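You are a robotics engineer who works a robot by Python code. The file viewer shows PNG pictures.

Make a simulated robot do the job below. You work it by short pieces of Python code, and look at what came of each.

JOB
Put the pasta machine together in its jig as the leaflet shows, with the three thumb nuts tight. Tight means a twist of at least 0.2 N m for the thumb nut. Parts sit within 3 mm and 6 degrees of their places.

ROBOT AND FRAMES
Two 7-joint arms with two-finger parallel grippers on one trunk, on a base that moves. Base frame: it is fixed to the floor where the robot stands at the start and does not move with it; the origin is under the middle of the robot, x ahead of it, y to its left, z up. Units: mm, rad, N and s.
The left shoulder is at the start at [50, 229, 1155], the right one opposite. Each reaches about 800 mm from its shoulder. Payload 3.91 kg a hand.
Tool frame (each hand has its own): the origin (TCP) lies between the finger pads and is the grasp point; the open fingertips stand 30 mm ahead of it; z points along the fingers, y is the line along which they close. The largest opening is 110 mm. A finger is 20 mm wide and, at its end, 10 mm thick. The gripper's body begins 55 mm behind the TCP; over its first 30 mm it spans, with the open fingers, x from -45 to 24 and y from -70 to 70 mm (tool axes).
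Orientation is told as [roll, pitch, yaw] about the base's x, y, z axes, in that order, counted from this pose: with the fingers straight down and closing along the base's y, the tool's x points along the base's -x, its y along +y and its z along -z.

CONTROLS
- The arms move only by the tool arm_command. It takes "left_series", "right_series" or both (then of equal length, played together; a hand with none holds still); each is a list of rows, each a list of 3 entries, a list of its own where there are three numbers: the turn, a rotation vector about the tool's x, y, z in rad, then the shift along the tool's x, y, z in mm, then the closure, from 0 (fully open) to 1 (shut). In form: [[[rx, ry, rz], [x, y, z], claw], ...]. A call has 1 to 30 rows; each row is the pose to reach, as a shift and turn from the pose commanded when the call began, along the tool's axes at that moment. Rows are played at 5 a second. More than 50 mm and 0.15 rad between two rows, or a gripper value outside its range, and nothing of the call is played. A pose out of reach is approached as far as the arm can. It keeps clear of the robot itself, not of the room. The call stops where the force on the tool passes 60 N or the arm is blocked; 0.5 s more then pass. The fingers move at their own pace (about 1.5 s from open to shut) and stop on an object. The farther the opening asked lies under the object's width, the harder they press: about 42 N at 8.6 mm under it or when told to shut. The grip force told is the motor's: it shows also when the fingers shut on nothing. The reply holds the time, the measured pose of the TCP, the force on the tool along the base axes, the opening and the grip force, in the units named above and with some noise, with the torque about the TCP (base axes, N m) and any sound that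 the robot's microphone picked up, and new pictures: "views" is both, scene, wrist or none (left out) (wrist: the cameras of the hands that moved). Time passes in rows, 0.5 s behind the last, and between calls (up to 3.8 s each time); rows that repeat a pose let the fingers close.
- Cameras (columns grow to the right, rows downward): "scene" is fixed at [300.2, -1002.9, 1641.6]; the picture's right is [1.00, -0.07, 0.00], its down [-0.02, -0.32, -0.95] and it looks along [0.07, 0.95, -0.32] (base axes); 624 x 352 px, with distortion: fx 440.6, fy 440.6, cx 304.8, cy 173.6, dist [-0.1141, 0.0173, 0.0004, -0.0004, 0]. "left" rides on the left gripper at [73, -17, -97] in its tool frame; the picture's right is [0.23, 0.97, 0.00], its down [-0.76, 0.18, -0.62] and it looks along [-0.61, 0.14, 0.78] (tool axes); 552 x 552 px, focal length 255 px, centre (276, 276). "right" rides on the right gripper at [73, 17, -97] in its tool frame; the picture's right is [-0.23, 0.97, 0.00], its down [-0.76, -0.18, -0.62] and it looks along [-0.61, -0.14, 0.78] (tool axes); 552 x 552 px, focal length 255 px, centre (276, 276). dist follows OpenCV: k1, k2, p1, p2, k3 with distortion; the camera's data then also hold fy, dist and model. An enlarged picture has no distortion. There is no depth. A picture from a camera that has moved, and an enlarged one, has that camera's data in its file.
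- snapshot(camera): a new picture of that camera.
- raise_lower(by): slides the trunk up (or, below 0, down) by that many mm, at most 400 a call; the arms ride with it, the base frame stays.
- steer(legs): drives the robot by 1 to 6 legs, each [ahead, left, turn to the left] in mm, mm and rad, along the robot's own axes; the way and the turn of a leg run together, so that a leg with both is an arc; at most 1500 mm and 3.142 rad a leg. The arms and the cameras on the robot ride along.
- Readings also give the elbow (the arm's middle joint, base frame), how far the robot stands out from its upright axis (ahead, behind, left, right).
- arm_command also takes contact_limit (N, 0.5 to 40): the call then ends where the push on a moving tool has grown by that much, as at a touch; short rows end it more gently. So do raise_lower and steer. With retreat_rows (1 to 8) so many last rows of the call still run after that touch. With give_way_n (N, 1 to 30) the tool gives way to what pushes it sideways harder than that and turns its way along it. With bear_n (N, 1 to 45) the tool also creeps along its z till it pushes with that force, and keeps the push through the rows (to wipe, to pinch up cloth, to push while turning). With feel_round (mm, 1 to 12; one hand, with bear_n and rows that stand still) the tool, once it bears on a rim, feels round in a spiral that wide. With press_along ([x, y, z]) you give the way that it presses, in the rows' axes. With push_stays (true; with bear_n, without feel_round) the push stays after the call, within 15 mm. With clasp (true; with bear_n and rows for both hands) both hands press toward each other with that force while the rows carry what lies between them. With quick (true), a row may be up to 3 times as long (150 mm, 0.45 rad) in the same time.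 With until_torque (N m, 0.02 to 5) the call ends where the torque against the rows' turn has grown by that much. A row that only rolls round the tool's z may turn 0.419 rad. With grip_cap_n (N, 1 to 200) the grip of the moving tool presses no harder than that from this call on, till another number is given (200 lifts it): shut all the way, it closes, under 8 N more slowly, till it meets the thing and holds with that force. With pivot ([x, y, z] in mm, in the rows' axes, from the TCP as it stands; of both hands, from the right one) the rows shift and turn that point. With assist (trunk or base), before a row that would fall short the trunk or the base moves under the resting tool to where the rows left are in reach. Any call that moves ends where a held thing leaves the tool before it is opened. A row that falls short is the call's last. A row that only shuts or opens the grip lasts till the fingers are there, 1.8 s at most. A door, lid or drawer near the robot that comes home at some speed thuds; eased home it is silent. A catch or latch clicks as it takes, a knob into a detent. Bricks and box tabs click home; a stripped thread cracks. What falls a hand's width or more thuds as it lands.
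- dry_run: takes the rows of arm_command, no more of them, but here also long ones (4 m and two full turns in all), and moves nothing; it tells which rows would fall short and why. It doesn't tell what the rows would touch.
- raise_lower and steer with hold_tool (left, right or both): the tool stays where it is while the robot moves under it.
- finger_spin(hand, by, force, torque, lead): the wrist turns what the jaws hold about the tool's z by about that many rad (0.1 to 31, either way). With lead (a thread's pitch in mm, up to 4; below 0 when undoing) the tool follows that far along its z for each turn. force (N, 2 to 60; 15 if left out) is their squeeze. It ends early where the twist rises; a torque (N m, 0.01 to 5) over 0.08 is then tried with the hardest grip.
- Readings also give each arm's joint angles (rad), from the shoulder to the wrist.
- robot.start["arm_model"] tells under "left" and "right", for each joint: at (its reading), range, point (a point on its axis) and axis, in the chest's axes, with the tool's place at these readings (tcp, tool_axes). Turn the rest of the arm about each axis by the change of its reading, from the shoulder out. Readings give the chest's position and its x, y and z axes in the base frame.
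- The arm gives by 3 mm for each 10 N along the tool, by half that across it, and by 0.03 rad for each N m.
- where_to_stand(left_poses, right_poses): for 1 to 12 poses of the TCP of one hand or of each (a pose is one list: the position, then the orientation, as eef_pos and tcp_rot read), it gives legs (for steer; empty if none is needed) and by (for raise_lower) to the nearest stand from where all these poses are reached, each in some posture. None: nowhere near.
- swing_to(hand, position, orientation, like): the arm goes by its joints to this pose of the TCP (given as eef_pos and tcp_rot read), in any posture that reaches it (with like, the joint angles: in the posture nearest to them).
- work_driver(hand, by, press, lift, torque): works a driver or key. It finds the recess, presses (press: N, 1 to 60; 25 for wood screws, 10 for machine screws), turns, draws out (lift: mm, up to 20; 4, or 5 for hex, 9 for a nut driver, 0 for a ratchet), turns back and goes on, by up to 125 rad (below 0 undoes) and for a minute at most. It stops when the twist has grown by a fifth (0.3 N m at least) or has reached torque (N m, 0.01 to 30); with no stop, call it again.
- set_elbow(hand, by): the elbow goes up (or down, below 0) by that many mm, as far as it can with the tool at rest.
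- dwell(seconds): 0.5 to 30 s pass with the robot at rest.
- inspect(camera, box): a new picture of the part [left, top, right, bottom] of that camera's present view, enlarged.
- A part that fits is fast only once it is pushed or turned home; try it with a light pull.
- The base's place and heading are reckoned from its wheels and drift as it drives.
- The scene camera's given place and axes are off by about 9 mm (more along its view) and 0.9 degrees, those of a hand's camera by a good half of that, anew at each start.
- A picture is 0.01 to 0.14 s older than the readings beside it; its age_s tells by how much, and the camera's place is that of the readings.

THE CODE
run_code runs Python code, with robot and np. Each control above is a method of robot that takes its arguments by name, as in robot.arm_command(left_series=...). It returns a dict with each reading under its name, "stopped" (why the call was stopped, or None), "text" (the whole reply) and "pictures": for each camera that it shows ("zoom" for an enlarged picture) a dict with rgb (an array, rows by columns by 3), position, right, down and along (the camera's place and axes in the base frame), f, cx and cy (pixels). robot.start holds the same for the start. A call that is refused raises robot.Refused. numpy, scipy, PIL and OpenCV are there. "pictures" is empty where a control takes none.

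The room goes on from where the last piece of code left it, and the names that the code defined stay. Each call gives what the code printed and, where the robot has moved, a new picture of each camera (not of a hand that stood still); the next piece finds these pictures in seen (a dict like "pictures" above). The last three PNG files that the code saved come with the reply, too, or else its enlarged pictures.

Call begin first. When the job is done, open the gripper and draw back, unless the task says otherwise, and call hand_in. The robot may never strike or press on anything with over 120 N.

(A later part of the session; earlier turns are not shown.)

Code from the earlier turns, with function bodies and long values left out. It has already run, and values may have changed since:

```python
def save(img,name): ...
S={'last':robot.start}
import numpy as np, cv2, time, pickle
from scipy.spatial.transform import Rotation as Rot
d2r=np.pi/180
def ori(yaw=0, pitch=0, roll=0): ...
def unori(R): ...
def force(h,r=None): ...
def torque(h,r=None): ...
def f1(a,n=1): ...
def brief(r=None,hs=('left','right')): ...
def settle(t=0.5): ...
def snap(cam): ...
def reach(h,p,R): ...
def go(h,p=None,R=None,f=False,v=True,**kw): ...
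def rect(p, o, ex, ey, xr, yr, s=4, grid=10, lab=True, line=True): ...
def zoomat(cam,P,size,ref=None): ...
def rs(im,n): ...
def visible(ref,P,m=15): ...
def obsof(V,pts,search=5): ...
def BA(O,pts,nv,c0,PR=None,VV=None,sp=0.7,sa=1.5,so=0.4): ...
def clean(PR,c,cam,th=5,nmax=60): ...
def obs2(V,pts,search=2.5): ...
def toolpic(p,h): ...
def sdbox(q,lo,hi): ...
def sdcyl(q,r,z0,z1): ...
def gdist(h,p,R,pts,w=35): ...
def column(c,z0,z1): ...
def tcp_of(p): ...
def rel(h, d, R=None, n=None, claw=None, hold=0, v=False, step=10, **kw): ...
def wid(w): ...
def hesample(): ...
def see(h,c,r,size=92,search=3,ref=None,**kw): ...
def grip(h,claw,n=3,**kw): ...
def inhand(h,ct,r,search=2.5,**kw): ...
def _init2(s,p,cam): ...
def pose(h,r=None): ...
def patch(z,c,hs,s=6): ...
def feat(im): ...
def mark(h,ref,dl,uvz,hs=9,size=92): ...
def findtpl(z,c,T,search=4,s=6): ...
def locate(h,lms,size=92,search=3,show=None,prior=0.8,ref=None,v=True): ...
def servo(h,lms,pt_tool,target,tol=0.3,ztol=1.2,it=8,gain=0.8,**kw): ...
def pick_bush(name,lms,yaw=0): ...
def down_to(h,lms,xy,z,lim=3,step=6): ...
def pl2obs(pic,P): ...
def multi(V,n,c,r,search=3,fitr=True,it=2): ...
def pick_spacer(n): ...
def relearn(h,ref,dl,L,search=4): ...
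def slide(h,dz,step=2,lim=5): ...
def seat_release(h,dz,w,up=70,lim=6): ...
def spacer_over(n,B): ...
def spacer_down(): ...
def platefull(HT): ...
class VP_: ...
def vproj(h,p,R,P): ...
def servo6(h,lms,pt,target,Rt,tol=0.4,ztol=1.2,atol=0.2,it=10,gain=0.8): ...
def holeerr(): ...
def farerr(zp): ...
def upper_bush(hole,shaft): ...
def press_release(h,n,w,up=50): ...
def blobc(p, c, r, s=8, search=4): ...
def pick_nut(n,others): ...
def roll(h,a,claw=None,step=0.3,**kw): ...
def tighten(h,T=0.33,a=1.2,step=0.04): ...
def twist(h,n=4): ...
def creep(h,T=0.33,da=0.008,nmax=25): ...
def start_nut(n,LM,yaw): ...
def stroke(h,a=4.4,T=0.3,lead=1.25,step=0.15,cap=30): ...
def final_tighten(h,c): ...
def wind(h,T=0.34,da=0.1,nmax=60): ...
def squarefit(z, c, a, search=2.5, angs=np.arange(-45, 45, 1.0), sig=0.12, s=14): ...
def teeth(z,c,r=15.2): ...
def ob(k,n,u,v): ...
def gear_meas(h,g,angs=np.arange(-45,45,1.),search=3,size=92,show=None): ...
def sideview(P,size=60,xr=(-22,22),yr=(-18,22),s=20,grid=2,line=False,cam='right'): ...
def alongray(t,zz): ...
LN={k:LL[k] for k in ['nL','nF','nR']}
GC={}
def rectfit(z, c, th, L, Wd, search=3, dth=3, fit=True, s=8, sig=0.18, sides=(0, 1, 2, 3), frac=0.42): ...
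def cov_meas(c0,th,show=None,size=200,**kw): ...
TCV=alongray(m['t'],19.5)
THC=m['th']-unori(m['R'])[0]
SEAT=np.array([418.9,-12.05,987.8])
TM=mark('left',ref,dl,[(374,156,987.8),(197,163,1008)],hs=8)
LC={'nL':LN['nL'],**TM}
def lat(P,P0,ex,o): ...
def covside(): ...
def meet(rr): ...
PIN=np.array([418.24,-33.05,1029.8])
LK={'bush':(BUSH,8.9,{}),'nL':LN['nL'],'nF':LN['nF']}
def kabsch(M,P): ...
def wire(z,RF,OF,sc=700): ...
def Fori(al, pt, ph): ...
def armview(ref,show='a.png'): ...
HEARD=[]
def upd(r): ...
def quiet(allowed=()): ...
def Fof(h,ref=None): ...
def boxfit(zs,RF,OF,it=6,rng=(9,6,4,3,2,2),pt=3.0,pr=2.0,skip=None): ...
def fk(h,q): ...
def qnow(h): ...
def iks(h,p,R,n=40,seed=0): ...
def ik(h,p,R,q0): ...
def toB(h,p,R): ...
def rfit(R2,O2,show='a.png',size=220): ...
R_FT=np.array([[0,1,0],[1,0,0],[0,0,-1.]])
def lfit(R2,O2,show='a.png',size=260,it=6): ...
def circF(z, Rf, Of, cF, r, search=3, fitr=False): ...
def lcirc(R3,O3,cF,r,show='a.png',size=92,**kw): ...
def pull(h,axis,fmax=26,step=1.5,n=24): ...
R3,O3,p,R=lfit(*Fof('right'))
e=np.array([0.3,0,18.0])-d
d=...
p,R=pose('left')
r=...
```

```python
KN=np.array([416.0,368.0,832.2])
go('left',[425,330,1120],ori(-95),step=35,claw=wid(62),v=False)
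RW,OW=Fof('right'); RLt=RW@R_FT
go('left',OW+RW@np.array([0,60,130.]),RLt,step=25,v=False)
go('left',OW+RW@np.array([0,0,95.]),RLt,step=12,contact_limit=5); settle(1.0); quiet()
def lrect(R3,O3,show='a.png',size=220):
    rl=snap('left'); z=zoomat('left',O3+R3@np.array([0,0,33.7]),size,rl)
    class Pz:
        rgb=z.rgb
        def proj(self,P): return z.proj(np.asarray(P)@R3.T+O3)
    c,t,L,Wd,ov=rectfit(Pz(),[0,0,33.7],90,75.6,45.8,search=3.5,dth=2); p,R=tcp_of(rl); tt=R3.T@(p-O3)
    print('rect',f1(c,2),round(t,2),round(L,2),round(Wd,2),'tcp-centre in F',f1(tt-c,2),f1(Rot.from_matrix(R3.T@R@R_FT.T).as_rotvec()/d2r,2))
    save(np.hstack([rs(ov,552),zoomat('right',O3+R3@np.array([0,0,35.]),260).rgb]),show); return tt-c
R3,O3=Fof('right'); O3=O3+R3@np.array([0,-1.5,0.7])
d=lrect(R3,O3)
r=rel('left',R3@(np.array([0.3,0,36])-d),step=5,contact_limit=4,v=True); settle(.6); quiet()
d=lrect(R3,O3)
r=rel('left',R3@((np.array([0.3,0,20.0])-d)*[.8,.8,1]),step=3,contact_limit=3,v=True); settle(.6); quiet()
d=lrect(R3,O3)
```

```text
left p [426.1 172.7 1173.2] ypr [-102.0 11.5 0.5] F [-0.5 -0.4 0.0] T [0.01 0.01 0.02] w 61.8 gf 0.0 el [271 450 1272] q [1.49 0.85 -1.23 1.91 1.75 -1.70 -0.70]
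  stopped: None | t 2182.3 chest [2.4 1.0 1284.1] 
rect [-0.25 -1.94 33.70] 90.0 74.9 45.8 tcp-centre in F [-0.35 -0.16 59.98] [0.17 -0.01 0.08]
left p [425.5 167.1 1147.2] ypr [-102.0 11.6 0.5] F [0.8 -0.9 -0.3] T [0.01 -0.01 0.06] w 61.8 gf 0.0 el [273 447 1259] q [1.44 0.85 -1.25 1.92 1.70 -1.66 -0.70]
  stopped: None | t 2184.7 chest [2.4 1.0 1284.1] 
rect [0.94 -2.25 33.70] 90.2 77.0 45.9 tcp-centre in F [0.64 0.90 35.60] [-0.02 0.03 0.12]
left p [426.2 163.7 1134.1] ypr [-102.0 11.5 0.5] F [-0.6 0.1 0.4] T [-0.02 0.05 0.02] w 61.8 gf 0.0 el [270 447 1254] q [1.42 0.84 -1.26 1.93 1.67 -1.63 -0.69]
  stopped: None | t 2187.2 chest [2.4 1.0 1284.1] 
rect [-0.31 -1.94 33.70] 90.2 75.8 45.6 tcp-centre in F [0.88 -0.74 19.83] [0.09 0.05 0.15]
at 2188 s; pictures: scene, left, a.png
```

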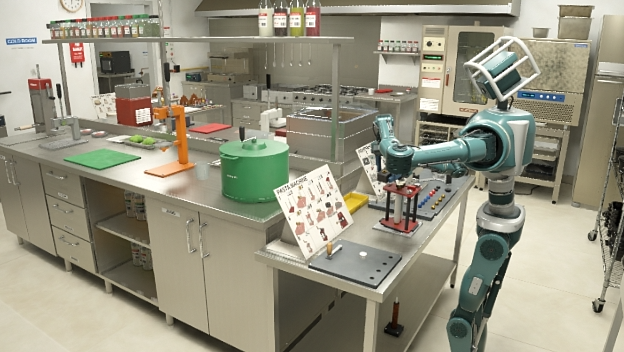

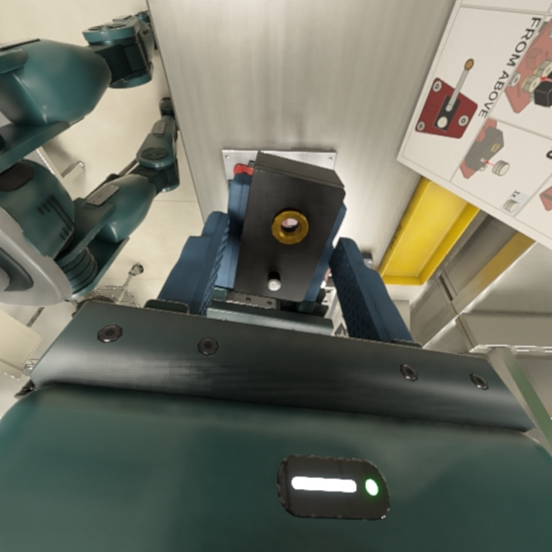

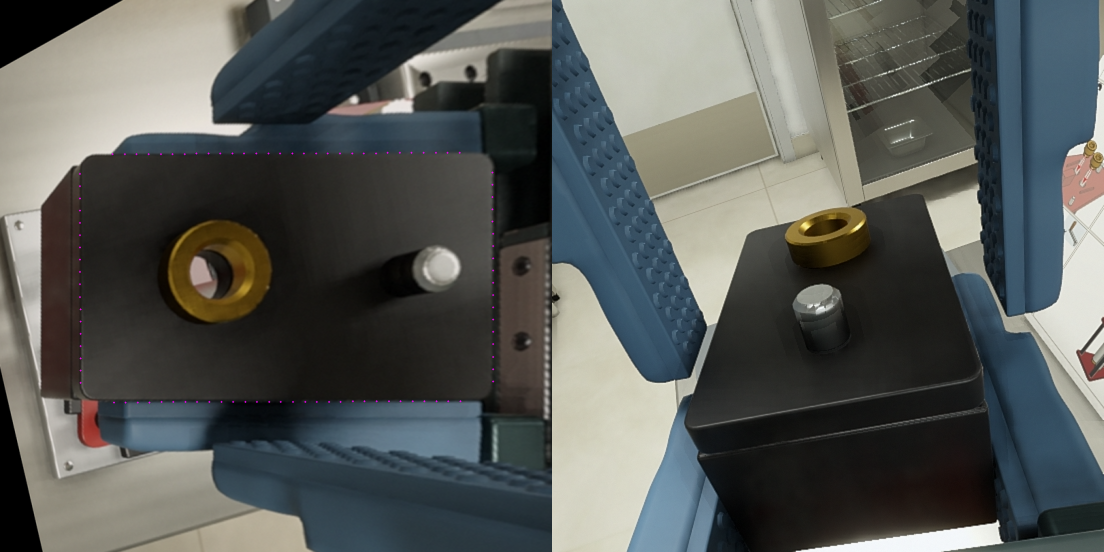

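```python
r=grip('left',1.0,n=10,grip_cap_n=30); brief(r,['right']); quiet()
d=lrect(R3,O3)
assert 43<S['last']['left_grip_width']<47 and S['last']['left_gripper_force']>20
r=grip('right',wid(66),n=4); brief(r,['left']); quiet()
r=rel('right',R3@np.array([0,-85,0]),step=6,contact_limit=4,v=True); quiet()
p,R=pose('left'); r=rel('left',[0,40,15],step=10)
go('left',[430,260,1140],ori(-91),step=20); quiet()
p,R=pose('right')
go('right',[380,-120,1170],R,step=25)
for tgt_,R_ in [([330,-225,1080],ori(-25,0,60)),([330,-232,940],ori(-25,0,60))]: print(reach('right',tgt_,R_))
```

```text
left p [426.2 164.1 1134.2] ypr [-102.0 11.5 0.5] F [-0.3 0.1 0.1] T [-0.03 0.04 -0.01] w 44.9 gf 27.3 el [270 447 1254] q [1.42 0.84 -1.26 1.93 1.67 -1.63 -0.69]
  stopped: None | t 2190.5 chest [2.4 1.0 1284.1] 
right p [419.5 149.1 1088.4] ypr [-99.1 -77.8 3.1] F [0.5 -0.0 -0.5] T [0.01 0.01 0.04] w 45.3 gf 40.2 el [241 -285 1043] q [0.63 0.24 -0.99 1.79 -2.01 0.60 -0.44]
  stopped: None | t 2190.5 chest [2.4 1.0 1284.1] 
rect [-0.06 -1.25 33.70] 90.0 77.2 45.1 tcp-centre in F [0.49 -1.37 19.83] [0.09 0.10 0.16]
right p [419.5 149.1 1088.4] ypr [-99.1 -77.8 3.1] F [-0.0 -0.1 -0.3] T [-0.01 0.02 0.01] w 66.5 gf 0.1 el [240 -285 1045] q [0.63 0.24 -0.99 1.79 -2.01 0.60 -0.44]
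  stopped: None | t 2191.9 chest [2.4 1.0 1284.1] 
left p [426.2 164.1 1134.0] ypr [-102.0 11.5 0.5] F [-0.1 0.1 -0.1] T [0.03 -0.03 0.02] w 44.9 gf 26.8 el [270 447 1254] q [1.42 0.84 -1.26 1.93 1.67 -1.63 -0.69]
  stopped: None | t 2191.9 chest [2.4 1.0 1284.1] 
right p [402.3 68.1 1106.3] ypr [-99.4 -77.9 2.9] F [0.3 -0.7 0.1] T [-0.01 0.01 -0.01] w 66.5 gf 0.0 el [215 -360 1057] q [0.58 0.49 -0.90 2.02 -1.87 0.63 -0.47]
  stopped: None | t 2195.8 chest [2.4 1.0 1284.1] 
left p [432.1 261.0 1137.5] ypr [-91.3 0.1 -0.2] F [-0.3 -0.6 0.2] T [-0.02 0.01 0.01] w 44.9 gf 26.7 el [231 483 1269] q [1.46 1.01 -1.29 1.93 1.58 -1.76 -0.68]
  stopped: None | t 2198.4 chest [1.0 0.8 1285.5] 
right p [380.7 -121.7 1169.9] ypr [-98.9 -77.8 3.0] F [0.3 -0.8 -0.6] T [-0.02 -0.01 -0.02] w 66.5 gf 0.0 el [118 -489 1139] q [0.32 1.05 -0.39 2.21 -1.07 0.75 -0.91]
  stopped: None | t 2201.1 chest [0.9 0.8 1285.5] 
(True, 'every row is in reach')
(True, 'every row is in reach')
at 2201 s; pictures: scene, right, left, a.png
```

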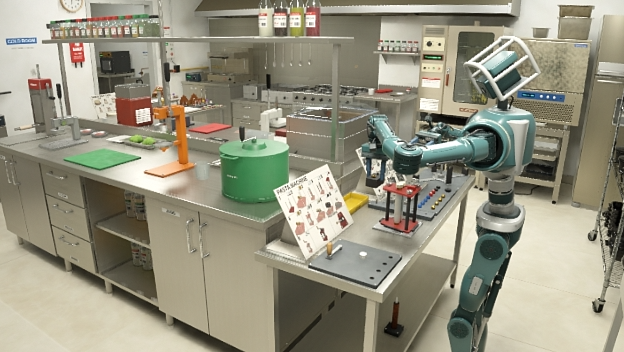

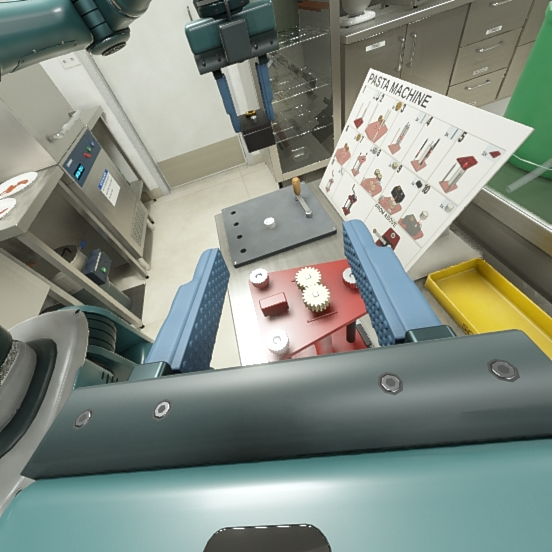

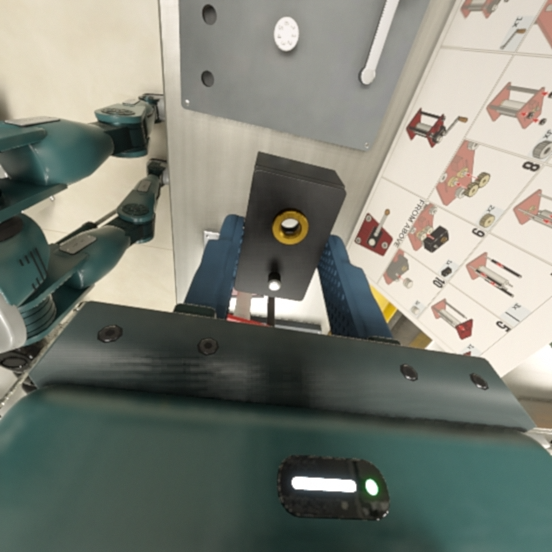

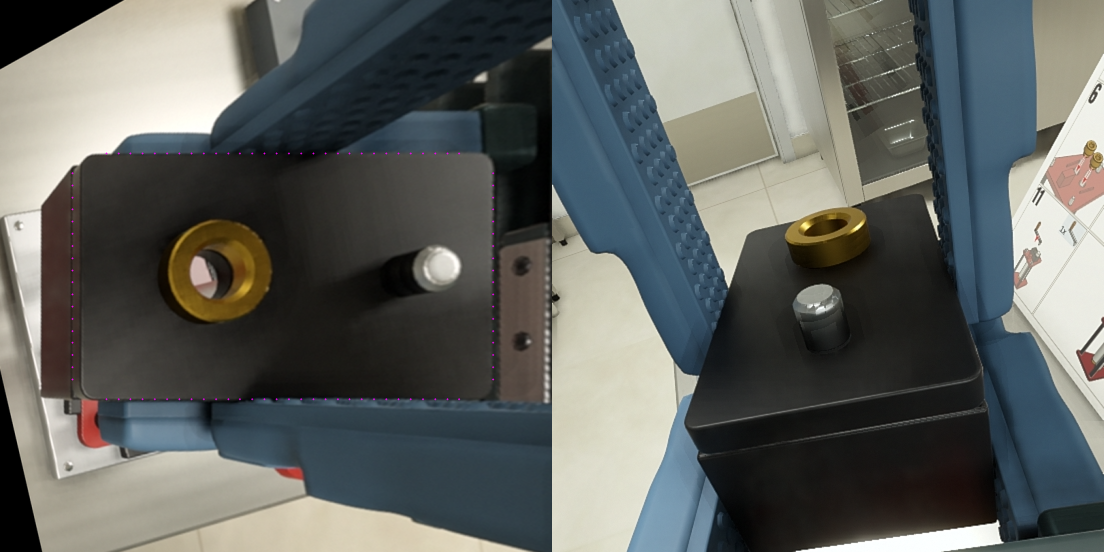

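```python
go('right',[330,-225,1080],ori(-25,0,60),step=25)
go('right',[330,-232,938],ori(-25,0,60),step=20,contact_limit=8); quiet()
p,R=tcp_of(snap('left'))
ref=snap('left'); z=zoomat('left',p+R@TCV,200,ref); c,t,L,Wd,ov=rectfit(z,p+R@TCV,unori(R)[0]+180.2,75.5,45.6,search=1.5,dth=1.5,fit=False); p,R=tcp_of(z)
print(f1(R.T@(c-p),2),t-180-unori(R)[0],'before',TCV,THC); TCV2=R.T@(c-p); THC2=t-180-unori(R)[0]
mb=see('left',p+R@(TCV2+[15,0,-5.5]),8.9,ref=ref,search=2); print('bush',f1(R.T@mb['d'],2))
go('left',[420,80,1125],ori(-91),step=25,v=False)
go('left',[419,-60,1110],ori(-91),step=20); settle(1.0); quiet()
ref=snap('left'); p,R,dl=locate('left',{**LN,**TM},ref=ref)
for n in 'LR':
    m=gear_meas('left',np.r_[GC[n][:2],1011.3]-dl,angs=np.arange(-20,20,1.)); print(n,f1(m['c']+dl,2),'before',f1(GC[n],2))
z=zoomat('left',np.array([419,-11.5,995])-dl,200,ref)
im,ex,o,zr=sideview(SEAT+[0,0,20],size=130,line=False,xr=(-55,55),yr=(-26,43),s=8,grid=5)
save(np.hstack([rs(ov,552),rect(z,np.array([419.2,-11.6,989.3])-dl,[0,-1,0],[1,0,0],(-46,46),(-46,46),s=6,grid=5)]),'a.png'); save(im,'b.png')
```

```text
right p [330.7 -225.1 1078.1] ypr [-25.2 0.1 59.9] F [1.0 0.0 0.1] T [0.01 0.01 -0.02] w 66.5 gf 0.0 el [-11 -497 1144] q [-0.55 1.03 0.35 2.33 -1.35 0.90 -2.44]
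  stopped: None | t 2204.1 chest [0.7 0.7 1285.5] 
right p [329.9 -232.4 938.0] ypr [-24.9 0.1 60.4] F [-0.0 -0.4 -0.5] T [-0.01 -0.05 -0.03] w 66.5 gf 0.0 el [-26 -456 1088] q [-0.47 0.83 0.02 2.01 -1.39 0.86 -2.87]
  stopped: None | t 2210.5 chest [3.2 1.0 1284.9] 
[0.79 -0.69 19.50] -0.20000000000001705 before [ 0.429 -0.242 19.5  ] 0.22210474998964003
bush [15.99 -0.57 14.00]
left p [421.2 -56.7 1111.9] ypr [-90.9 -0.1 0.2] F [-0.2 0.4 -0.5] T [0.02 0.02 -0.02] w 44.9 gf 26.8 el [360 236 1262] q [1.48 0.08 -1.42 1.54 1.47 -1.71 -0.14]
  stopped: None | t 2214.5 chest [2.0 0.4 1285.8] 
locate left tcp [420.21 -57.17 1110.86] corr [-1.20 0.58 0.76] res {'nF': 0.26, 'nR': 0.17, 't0': 0.22, 't1': 0.22}
gear [420.71 1.38 1010.54] th 1.0 a 6.7 N 19 ph 6.01 d [-0.70 59.13 -99.56] tool [58.75 -1.96 99.77] ypr [-90.86 -0.21 0.21]
L [419.51 1.96 1011.30] before [419.58 3.65 1011.30]
gear [419.99 -27.37 1010.54] th -0.25 a 6.6 N 19 ph 5.95 d [-1.42 30.38 -99.56] tool [29.99 -2.25 99.66] ypr [-90.86 -0.21 0.21]
R [418.79 -26.79 1011.30] before [418.94 -26.60 1011.30]
at 2216 s; pictures: scene, right, left, a.png, b.png
```

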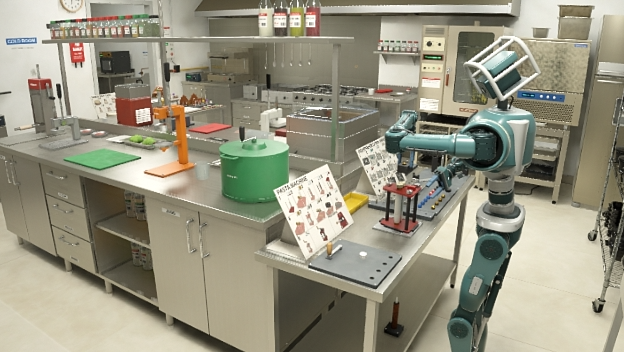

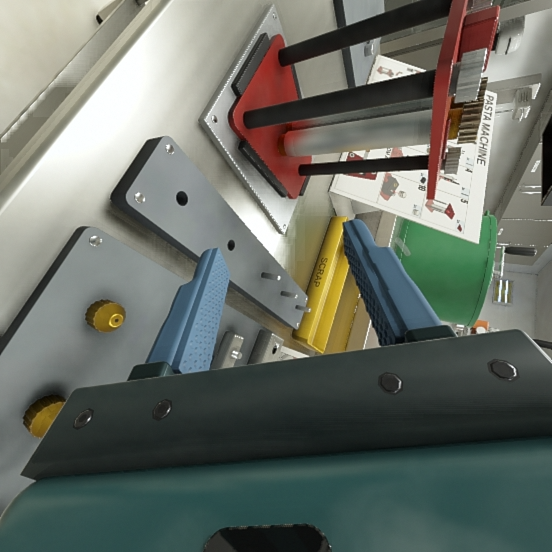

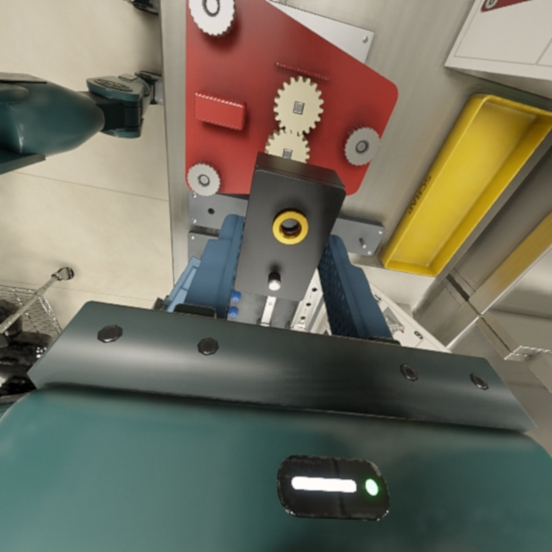

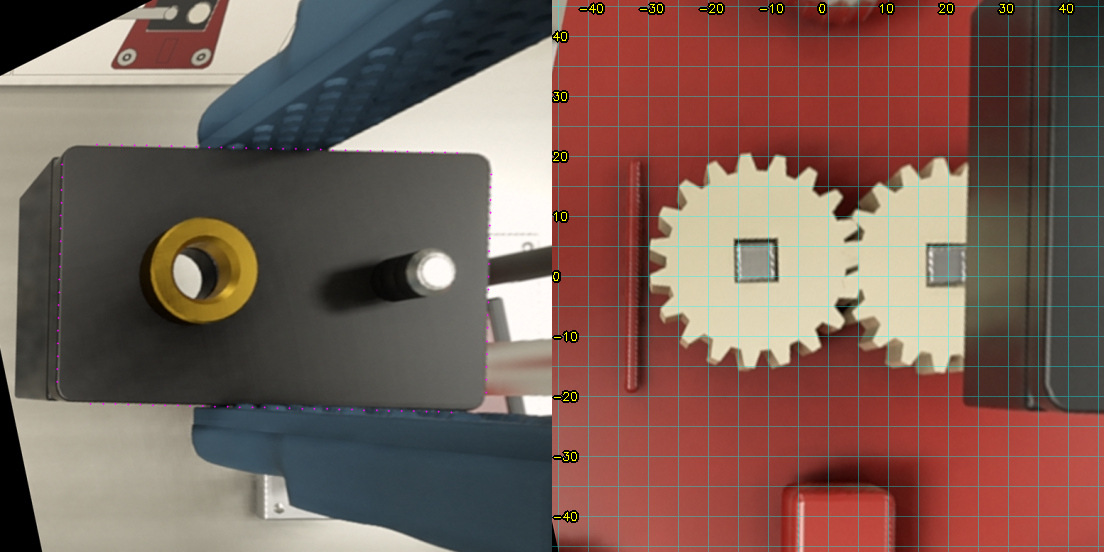

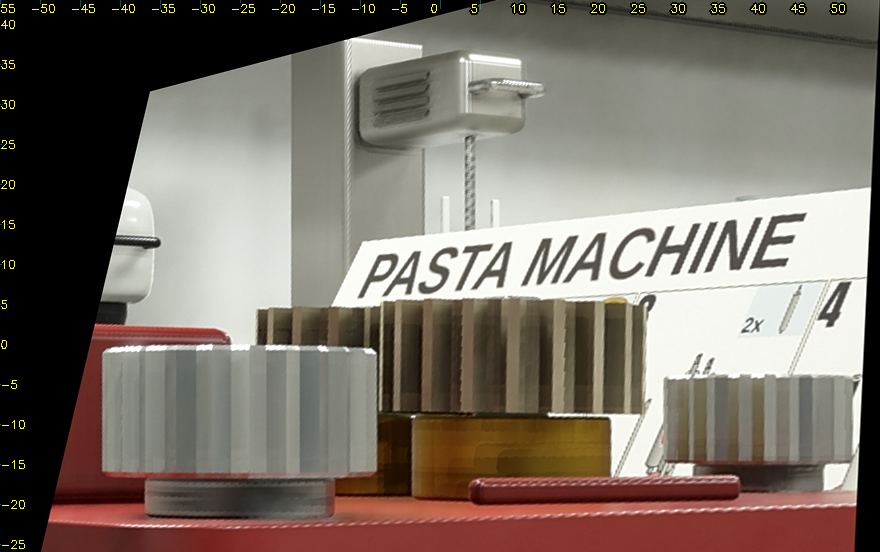

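```python
PBC=np.array([0.85,-0.55,53.0]); RC=ori(-90.85); SEAT=np.array([418.8,-12.4,987.8])
go('left',SEAT+[0,0,55]-RC@PBC,RC,step=15); settle(.8)
tgt=SEAT+[0,0,29]
p,R,dl=locate('left',LC)
rel('left',tgt-(p+R@PBC),R=RC@R.T,step=6,contact_limit=3); settle(.6)
p,R,e,ea=servo6('left',LC,PBC,tgt,RC,tol=0.9,ztol=1.5,atol=0.3,it=4)
tgt=SEAT+[0,0,6]
r=rel('left',tgt-(p+R@PBC),step=3,contact_limit=3,v=True); settle(.6)
p,R,e,ea=servo6('left',LC,PBC,tgt,RC,tol=0.35,ztol=1.2,atol=0.25,it=8); quiet()
covside()
```

```text
left p [418.9 -13.7 1095.3] ypr [-90.9 -0.1 0.2] F [0.1 0.1 -0.6] T [0.00 0.00 0.04] w 44.9 gf 26.5 el [357 279 1253] q [1.47 0.23 -1.44 1.68 1.48 -1.69 -0.14]
  stopped: None | t 2216.7 chest [1.7 1.4 1281.8] 
locate left tcp [417.85 -14.13 1095.58] corr [0.71 -0.45 0.60] res {'nL': 0.05, 't0': 0.08, 't1': 0.05}
  err [0.21 0.52 0.77] ang [0.11 -0.28 0.02] corr [-0.71 1.30 -0.44]
left p [419.5 -13.3 1045.7] ypr [-90.8 0.2 -0.2] F [0.9 -0.3 0.5] T [0.02 0.01 -0.01] w 44.9 gf 26.9 el [351 280 1227] q [1.38 0.23 -1.50 1.66 1.40 -1.61 -0.17]
  stopped: None | t 2221.6 chest [1.6 1.3 1281.8] 
  err [-0.09 -0.04 1.58] ang [0.13 -0.23 -0.04] corr [-0.43 0.10 -0.48]
  err [0.12 -0.42 0.37] ang [0.10 -0.23 -0.01] corr [-0.15 -0.77 -1.04]
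  err [0.21 -0.32 0.54] ang [-0.01 0.09 -0.09] corr [0.94 0.97 0.15]
  err [0.23 -0.31 0.59] ang [-0.00 0.07 -0.09] corr [0.96 0.97 0.19]
  err [0.34 1.36 -0.61] ang [-0.18 0.16 0.09] corr [0.07 -0.97 -0.41]
  err [0.64 1.42 -0.83] ang [0.59 0.05 0.02] corr [-0.63 0.32 -0.04]
  err [-0.10 -1.54 0.35] ang [-0.12 0.04 -0.43] corr [0.38 0.15 -0.31]
  err [-0.09 -1.52 0.55] ang [-0.14 0.01 0.16] corr [0.33 -0.32 -0.77]
  err [-0.25 0.71 0.77] ang [-0.14 0.24 0.03] corr [-0.41 1.06 -0.16]
rib near [-17.27   0.72]
rib far [13.42  1.3 ]
cov near [-17.21   5.87]
cov far [18.44  6.08]
at 2234 s; pictures: scene, left, a.png
```

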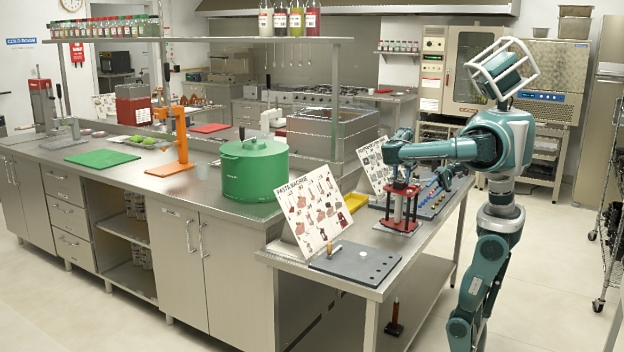

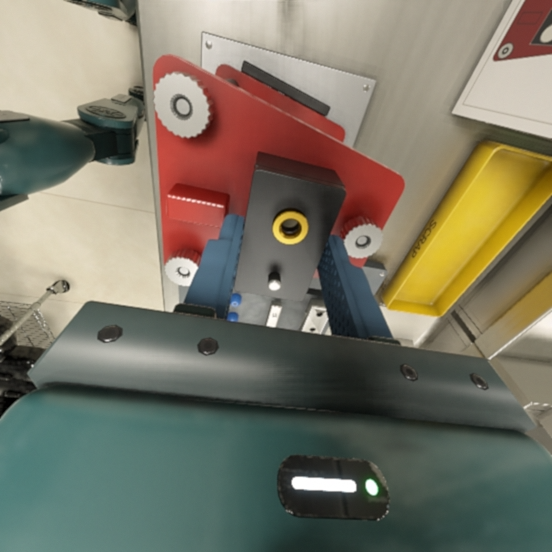

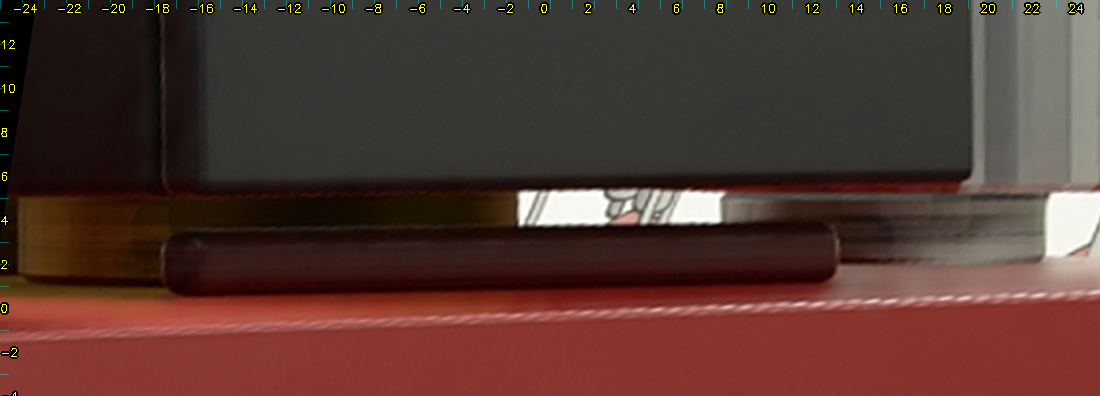

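```python
tgt=np.array([418.8,-11.35,993.8])
p,R,e=servo('left',LC,PBC,tgt,tol=0.35,ztol=1.0,it=10,gain=0.65); quiet(); print(f1(unori(R),2))
covside()
```

```text
err [-0.25 1.76 0.77] corr [-0.41 1.06 -0.16]
  err [0.16 0.90 -0.29] corr [0.04 -0.39 -0.00]
  err [-0.11 -0.40 0.02] corr [-0.53 -0.15 0.38]
  err [0.13 0.95 -1.00] corr [1.45 0.19 -0.15]
  err [-0.73 0.37 0.37] corr [0.15 -0.40 -0.41]
  err [-0.11 -0.41 0.64] corr [0.16 0.23 0.14]
  err [-0.15 -0.39 -0.29] corr [0.28 0.23 0.14]
  err [-0.80 0.39 -0.02] corr [0.03 -0.27 0.11]
  err [0.43 -0.01 0.22] corr [-1.21 -0.65 0.00]
  err [-0.86 0.26 0.56] corr [-1.11 -0.34 0.10]
  err [0.78 -0.32 0.63] corr [-0.16 0.41 -1.15]
[-90.80 -0.08 0.07]
rib near [-17.27   0.72]
rib far [13.42  1.3 ]
cov near [-17.21   5.87]
cov far [18.44  6.08]
at 2248 s; pictures: scene, a.png
```

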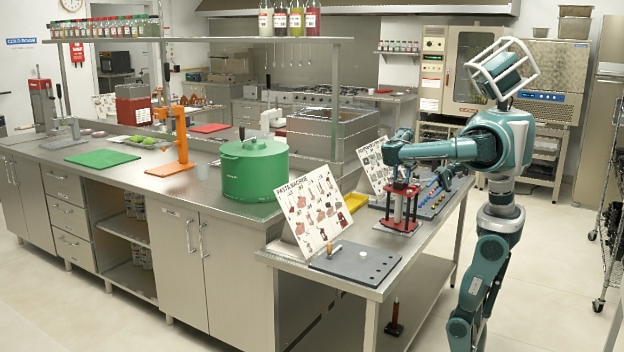

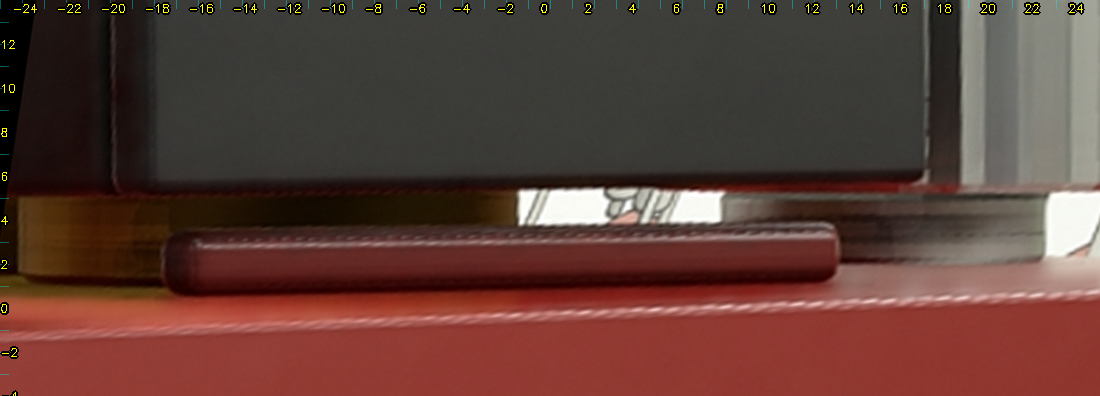

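```python
r=rel('left',[0.5,-0.2,-1.2],n=3,hold=1,contact_limit=4); settle(.5)
p,R,dl=locate('left',LC); e=tgt-(p+R@PBC); print(f1(e,2))
r=rel('left',[e[0]*.5,e[1]*.5,-7],n=9,contact_limit=4,v=True); settle(.6)
p,R,dl=locate('left',LC); print(f1(p+R@PBC-[tgt[0],tgt[1],987.8],2),force('left'),torque('left'),HEARD)
covside()
```

```text
locate left tcp [419.08 -12.78 1045.01] corr [1.19 1.18 -0.24] res {'nL': 0.1, 't0': 0.02, 't1': 0.08}
[0.23 0.46 1.79]
  EXTRA {'heard': 'snap'}
left p [419.0 -13.1 1041.5] ypr [-90.8 -0.3 -0.1] F [2.9 1.8 -0.6] T [0.02 -0.01 -0.02] w 44.9 gf 27.4 el [352 279 1224] q [1.37 0.23 -1.50 1.66 1.38 -1.62 -0.16]
  stopped: stopped in row 8 (left hand): the force on the tool changed by as much as was asked; the commanded pose now lies on the row's line, as far along as the tool got | t 2251.7 chest [2.0 1.5 1281.8] {'heard': 'snap', 'stopped in row 8 (left hand)': "the force on the tool changed by as much as was asked; the commanded pose now lies on the row's line, as far along as the tool got"}
locate left tcp [419.03 -13.20 1041.99] corr [-1.24 0.92 -0.23] res {'nL': 0.05, 't0': 0.05, 't1': 0.08}
[-0.40 -0.58 1.20] [2.725 1.379 0.83 ] [0.023 0.019 0.01 ] ['snap']
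rib near [-17.27   0.72]
rib far [13.42  1.3 ]
cov near [-17.21   5.87]
cov far [18.44  6.08]
at 2252 s; pictures: scene, left, a.png
```

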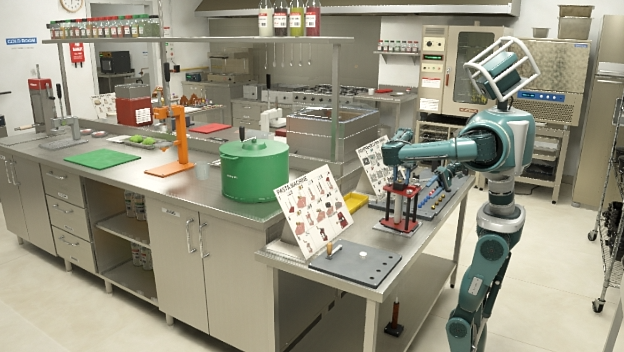

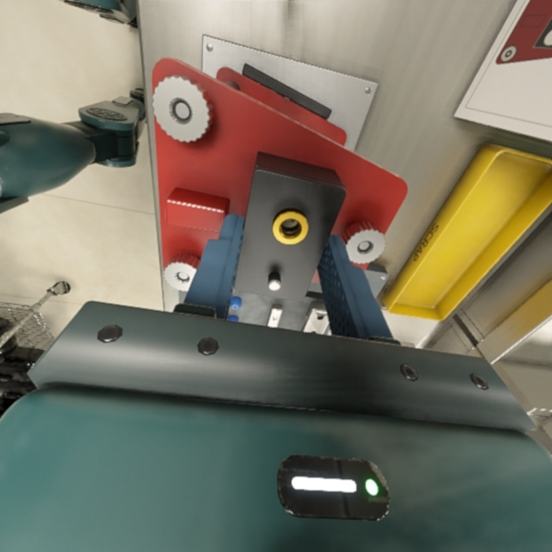

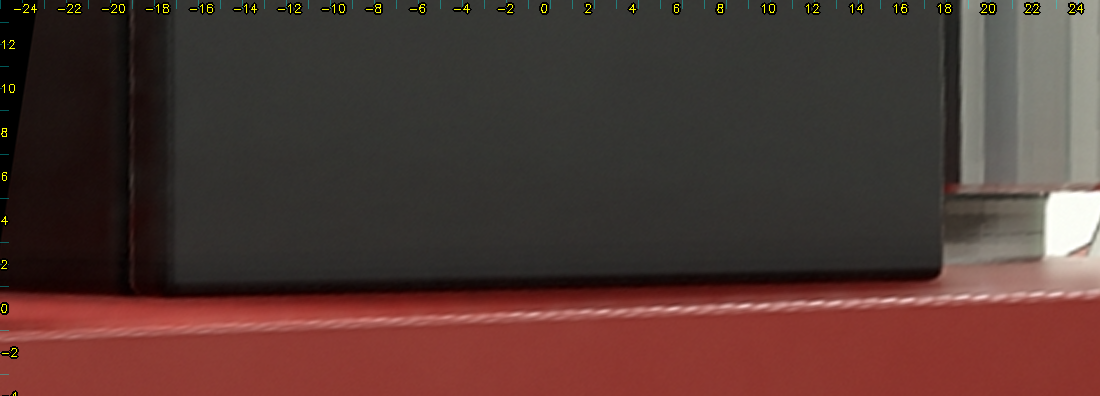

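```python
quiet(('snap',))
grip('left',wid(53),n=4); quiet()
r=rel('left',[0,0,55],step=5,contact_limit=4,v=True); settle(.6); quiet()
ref=snap('left'); p,R,dl=locate('left',LK,ref=ref)
z=zoomat('left',np.array([418.7,-12.1,1022.2])-dl,200,ref); c,t,L,Wd,ov=rectfit(z,np.array([418.7,-12.1,1022.2])-dl,89.0,75.6,45.6,search=2,dth=2); print('cov',f1(c+dl,2),round(t,2),round(L,2),round(Wd,2))
mp=see('left',PIN-dl,3.85,size=70,search=2,ref=ref); print('pin',f1(mp['c']+dl,2)); save(np.hstack([rs(ov,450),rs(mp['ov'],450)]),'b.png')
go('left',[420,100,1130],ori(-91),step=30,claw=wid(46),v=False)
go('left',[417,350,1080],ori(-91),step=35,v=False)
go('left',[KN[0],KN[1],885],ori(-90.5),step=25,v=False); settle(.8)
m=see('left',KN,14.05,search=4); print(f1(m['c'],2),f1(m['d'],2))
rel('left',[m['d'][0],m['d'][1],868-m['p'][2]],step=6); settle(.6)
m=see('left',m['c'],14.05); print(f1(m['c'],2),f1(m['d'],2))
rel('left',[m['d'][0]*.8,m['d'][1]*.8,849.8-m['p'][2]],step=4,contact_limit=4,v=True); settle(.6)
m=see('left',m['c'],14.05); print(f1(m['c'],2),f1(m['d'],2),f1(unori(m['R']),2)); quiet()
save(np.hstack([m['z'].rgb,rs(m['ov'],552)]),'a.png')
```

```text
left p [419.3 -11.9 1042.7] ypr [-90.8 -0.0 0.2] F [0.3 0.2 0.1] T [0.02 -0.02 -0.02] w 52.9 gf 0.1 el [353 281 1225] q [1.37 0.23 -1.50 1.67 1.38 -1.61 -0.16]
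  stopped: None | t 2254.1 chest [1.8 1.3 1281.8] 
left p [419.6 -11.7 1098.3] ypr [-90.8 0.1 0.2] F [0.2 -0.9 0.8] T [-0.02 0.05 0.02] w 52.9 gf 0.1 el [354 277 1249] q [1.45 0.23 -1.42 1.68 1.47 -1.71 -0.15]
  stopped: None | t 2256.8 chest [1.6 1.3 1281.8] 
locate left tcp [418.90 -12.27 1097.38] corr [0.03 -0.00 -0.94] res {'bush': 0.04, 'nL': 0.07, 'nF': 0.05}
cov [418.70 -12.22 1022.20] 88.8 75.1 45.3
pin [418.28 -33.05 1029.80]
[417.28 367.96 832.20] [0.61 1.92 -52.56]
[417.12 368.16 832.20] [2.08 0.75 -34.33]
left p [415.1 368.7 848.8] ypr [-90.3 -0.1 -0.4] F [0.2 0.1 0.0] T [-0.03 0.02 -0.01] w 46.1 gf 0.1 el [186 495 1191] q [0.98 1.09 -1.55 1.59 1.26 -1.08 -1.00]
  stopped: None | t 2266.5 chest [1.9 1.4 1277.3] 
[414.88 367.16 832.20] [1.19 0.02 -17.77] [-90.35 -0.04 -0.28]
at 2267 s; pictures: scene, left, b.png, a.png
```

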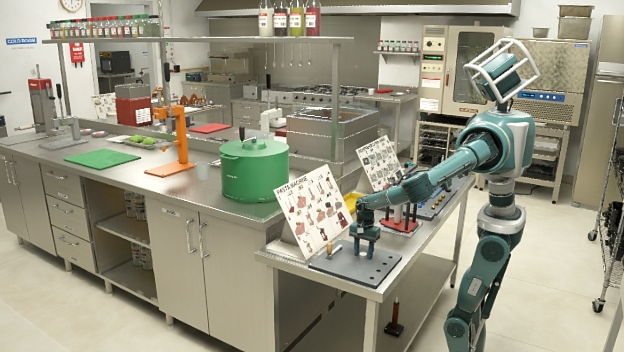

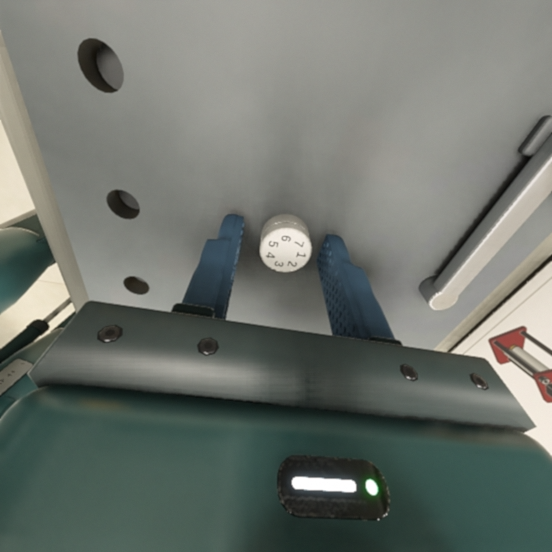

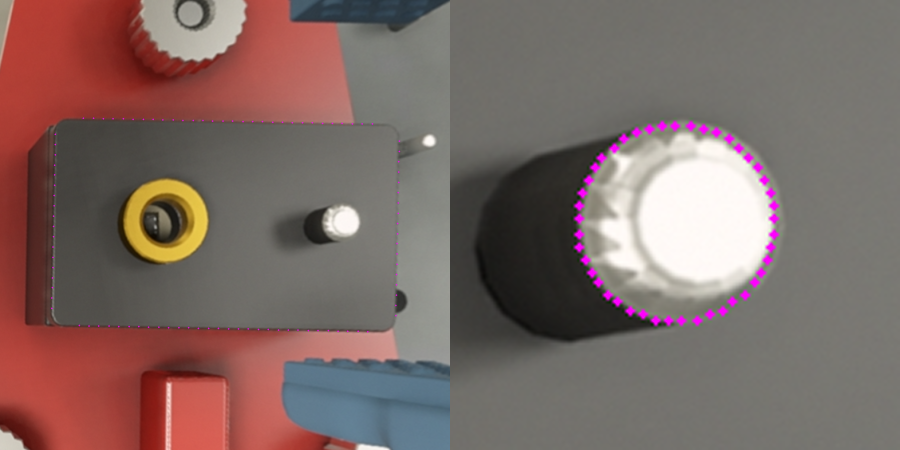

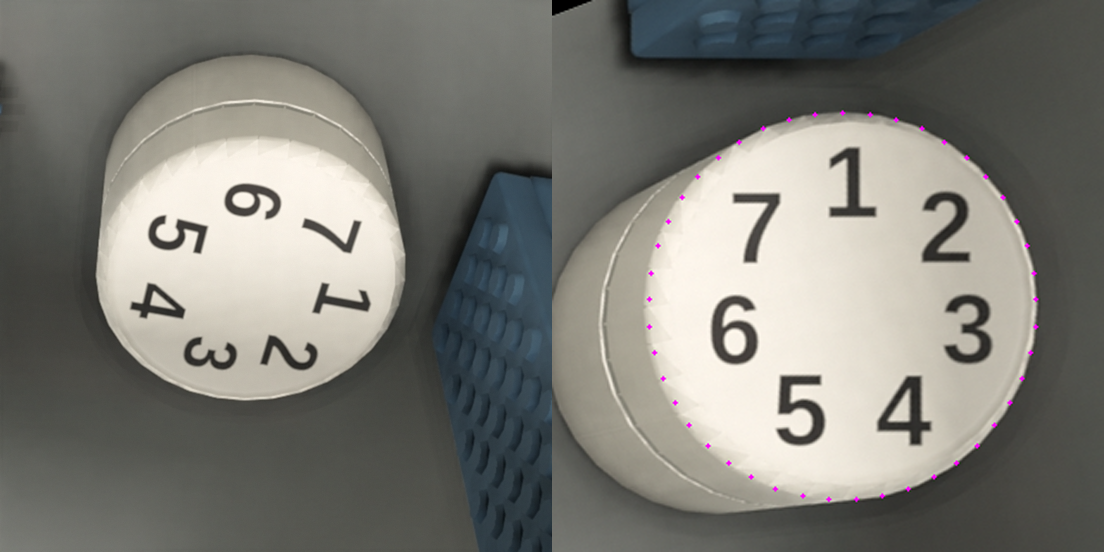

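```python
rel('left',[1.1,0,0],n=3,hold=1); settle(.5)
grip('left',1.0,n=8,grip_cap_n=30)
m=see('left',m['c'],14.05); t0=m['R'].T@m['d']; print(f1(t0,2))
rel('left',[0,0,60],step=8,v=True); settle(.5); quiet()
go('left',[415,280,1110],ori(-91),step=35,v=False)
go('left',[420,100,1135],ori(-91),step=30,v=False)
go('left',[418.5,-33,1105],ori(-91),step=20); settle(1.0); quiet()
m=inhand('left',t0,14.05); PBK=m['t']+[0,0,16.4]
tgt=np.array([418.4,-33.2,1040])
p,R,dl=locate('left',LK)
rel('left',tgt-(p+R@PBK),R=ori(-91)@R.T,step=6,contact_limit=3); settle(.6)
tgt[2]=1032.8
p,R,e=servo('left',LK,PBK,tgt,tol=0.4,ztol=0.9,it=8,gain=0.7); quiet()
im,ex,o,zr=sideview(np.r_[PIN[:2],1031],size=70,line=True,xr=(-24,20),yr=(-12,16)); save(im,'a.png'); print(ex,f1(unori(R),2))
```

```text
left p [416.6 367.9 852.0] ypr [-90.3 -0.0 -0.3] F [0.0 -0.1 -0.1] T [-0.02 -0.02 0.00] w 27.5 gf 26.5 el [186 495 1191] q [0.98 1.09 -1.55 1.59 1.26 -1.08 -1.00]
  stopped: None | t 2271.7 chest [2.0 1.4 1277.3] 
[-1.25 -0.20 19.47]
left p [416.3 368.5 909.8] ypr [-90.3 -0.0 -0.3] F [-1.3 0.1 -0.3] T [-0.00 -0.03 0.04] w 27.5 gf 26.3 el [172 510 1209] q [1.06 1.18 -1.50 1.73 1.31 -1.22 -0.98]
  stopped: None | t 2273.7 chest [1.9 1.3 1277.3] 
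left p [421.8 -28.8 1106.6] ypr [-90.8 0.2 -0.3] F [-0.4 -0.1 0.4] T [0.00 0.00 0.03] w 27.5 gf 26.9 el [360 261 1254] q [1.49 0.17 -1.41 1.62 1.50 -1.71 -0.15]
  stopped: None | t 2279.9 chest [2.4 1.5 1277.1] 
in hand [-1.27 -0.14 19.47] 0.91
locate left tcp [420.96 -29.70 1106.24] corr [0.05 0.18 -0.18] res {'bush': 0.04, 'nL': 0.12, 'nF': 0.11}
  err [1.70 1.01 -8.12] corr [-1.45 0.03 -0.46]
  err [0.25 1.49 -0.80] corr [-0.19 0.19 -0.89]
  err [0.05 0.18 0.35] corr [0.77 0.08 -0.30]
[ 0.781 -0.625  0.   ] [-91.42 -0.16 0.08]
at 2286 s; pictures: scene, left, a.png
```

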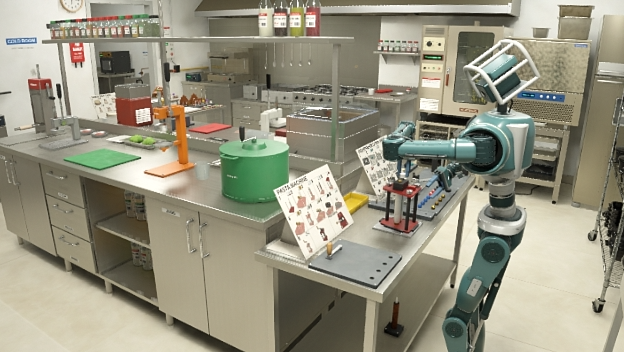

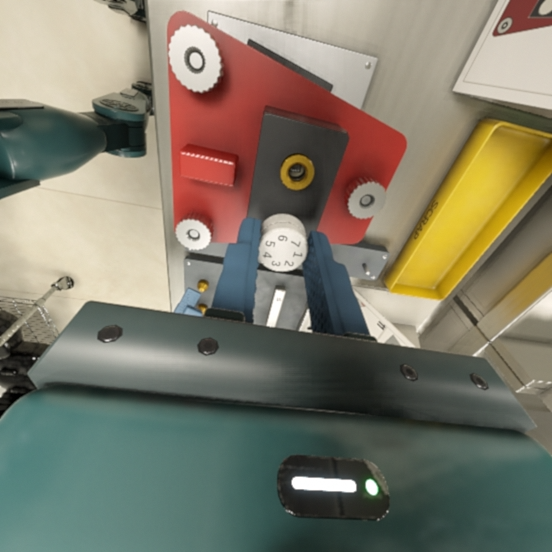

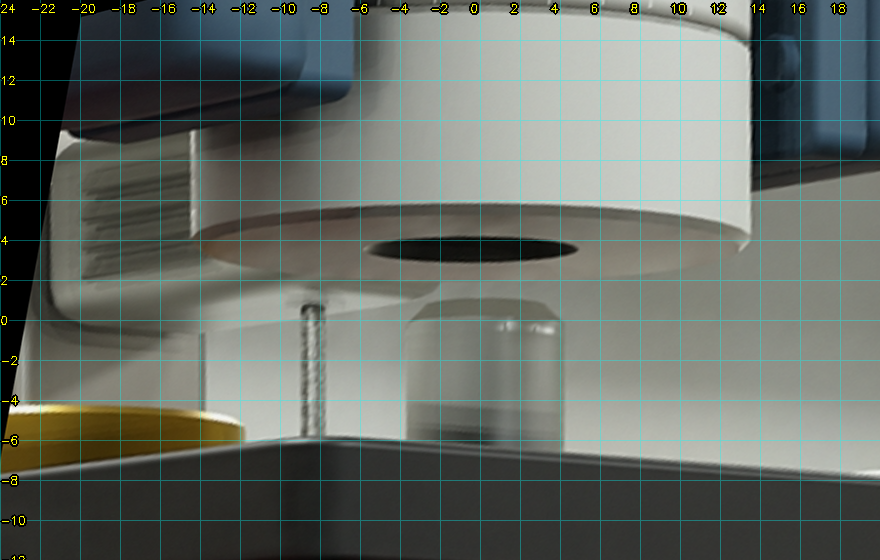

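```python
tgt=np.array([418.45,-34.15,1031.6])
p,R,e=servo('left',LK,PBK,tgt,tol=0.4,ztol=0.9,it=8,gain=0.7); quiet()
r=rel('left',[0,0,-4],n=4,contact_limit=3,v=True); settle(.6); quiet()
p,R,dl=locate('left',LK); print(f1(p+R@PBK,2),force('left'),torque('left'))
im,ex,o,zr=sideview(np.r_[PIN[:2],1031],size=70,line=False,xr=(-24,20),yr=(-14,16),s=16); save(im,'a.png')
```

```text
err [0.10 -0.77 -0.85] corr [0.77 0.08 -0.30]
  err [0.06 -0.78 0.11] corr [0.91 -0.80 -0.37]
  err [-0.40 0.07 0.04] corr [1.30 -0.12 -1.09]
  err [0.39 0.61 1.26] corr [0.58 0.78 -0.21]
  err [-0.49 0.11 0.20] corr [-0.29 0.28 -0.98]
  err [-0.45 0.12 0.25] corr [-0.31 0.27 -0.92]
  err [0.19 -0.66 0.26] corr [-0.32 0.58 -0.95]
  err [1.26 0.57 -0.51] corr [-0.26 0.96 -0.19]
  err [-0.80 -0.78 -0.72] corr [0.16 1.17 -1.20]
left p [417.9 -31.8 1063.5] ypr [-91.4 -0.0 0.1] F [-0.3 -1.5 1.8] T [-0.03 0.04 0.01] w 27.5 gf 27.1 el [357 262 1240] q [1.45 0.17 -1.49 1.62 1.45 -1.64 -0.15]
  stopped: None | t 2298.5 chest [3.0 1.2 1271.6] 
locate left tcp [418.66 -32.07 1063.80] corr [-0.21 0.09 0.47] res {'bush': 0.05, 'nL': 0.04, 'nF': 0.09}
[418.49 -33.26 1027.93] [-0.258 -1.275  1.58 ] [-0.077  0.014  0.   ]
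at 2299 s; pictures: scene, left, a.png
```

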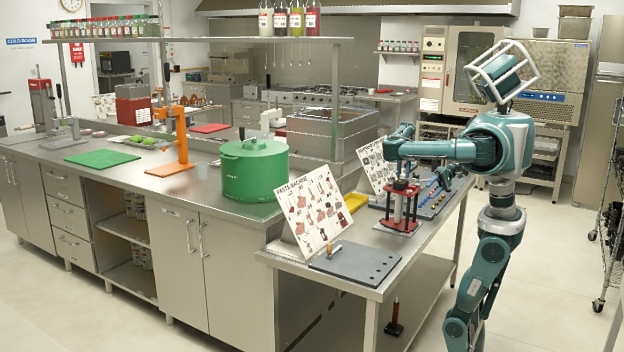

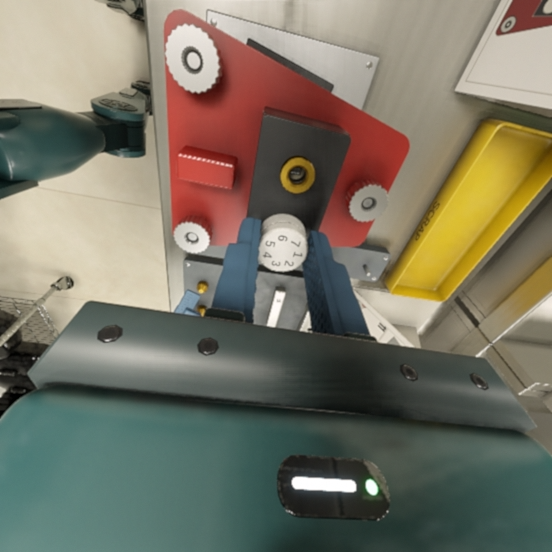

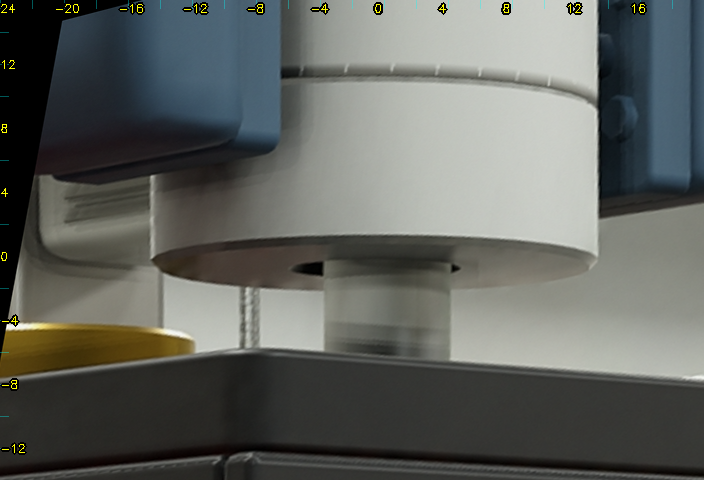

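```python
r=rel('left',[0,-0.8,-0.5],n=3,hold=1); settle(.5); quiet(); print(force('left'))
r=rel('left',[0,0,-9],n=12,contact_limit=4,v=True); settle(.6)
p,R,dl=locate('left',LK); print(f1(p+R@PBK,2),force('left'),torque('left'),HEARD)
im,ex,o,zr=sideview(np.r_[PIN[:2],1031],size=70,line=False,xr=(-24,20),yr=(-14,16),s=16); save(im,'a.png')
```

```text
[-0.017 -0.105  0.12 ]
  EXTRA {'heard': 'snap'}
left p [419.1 -34.0 1056.7] ypr [-91.2 -0.1 -0.1] F [2.5 1.9 3.7] T [0.00 0.16 -0.04] w 27.5 gf 27.1 el [356 261 1233] q [1.44 0.17 -1.49 1.62 1.44 -1.63 -0.15]
  stopped: None | t 2303.1 chest [3.2 1.5 1271.6] {'heard': 'snap'}
locate left tcp [418.68 -33.12 1056.67] corr [0.43 0.95 -0.55] res {'bush': 0.05, 'nL': 0.03, 'nF': 0.02}
[418.50 -34.30 1020.80] [1.902 1.309 2.7  ] [ 0.003  0.106 -0.03 ] ['snap']
at 2304 s; pictures: scene, left, a.png
```

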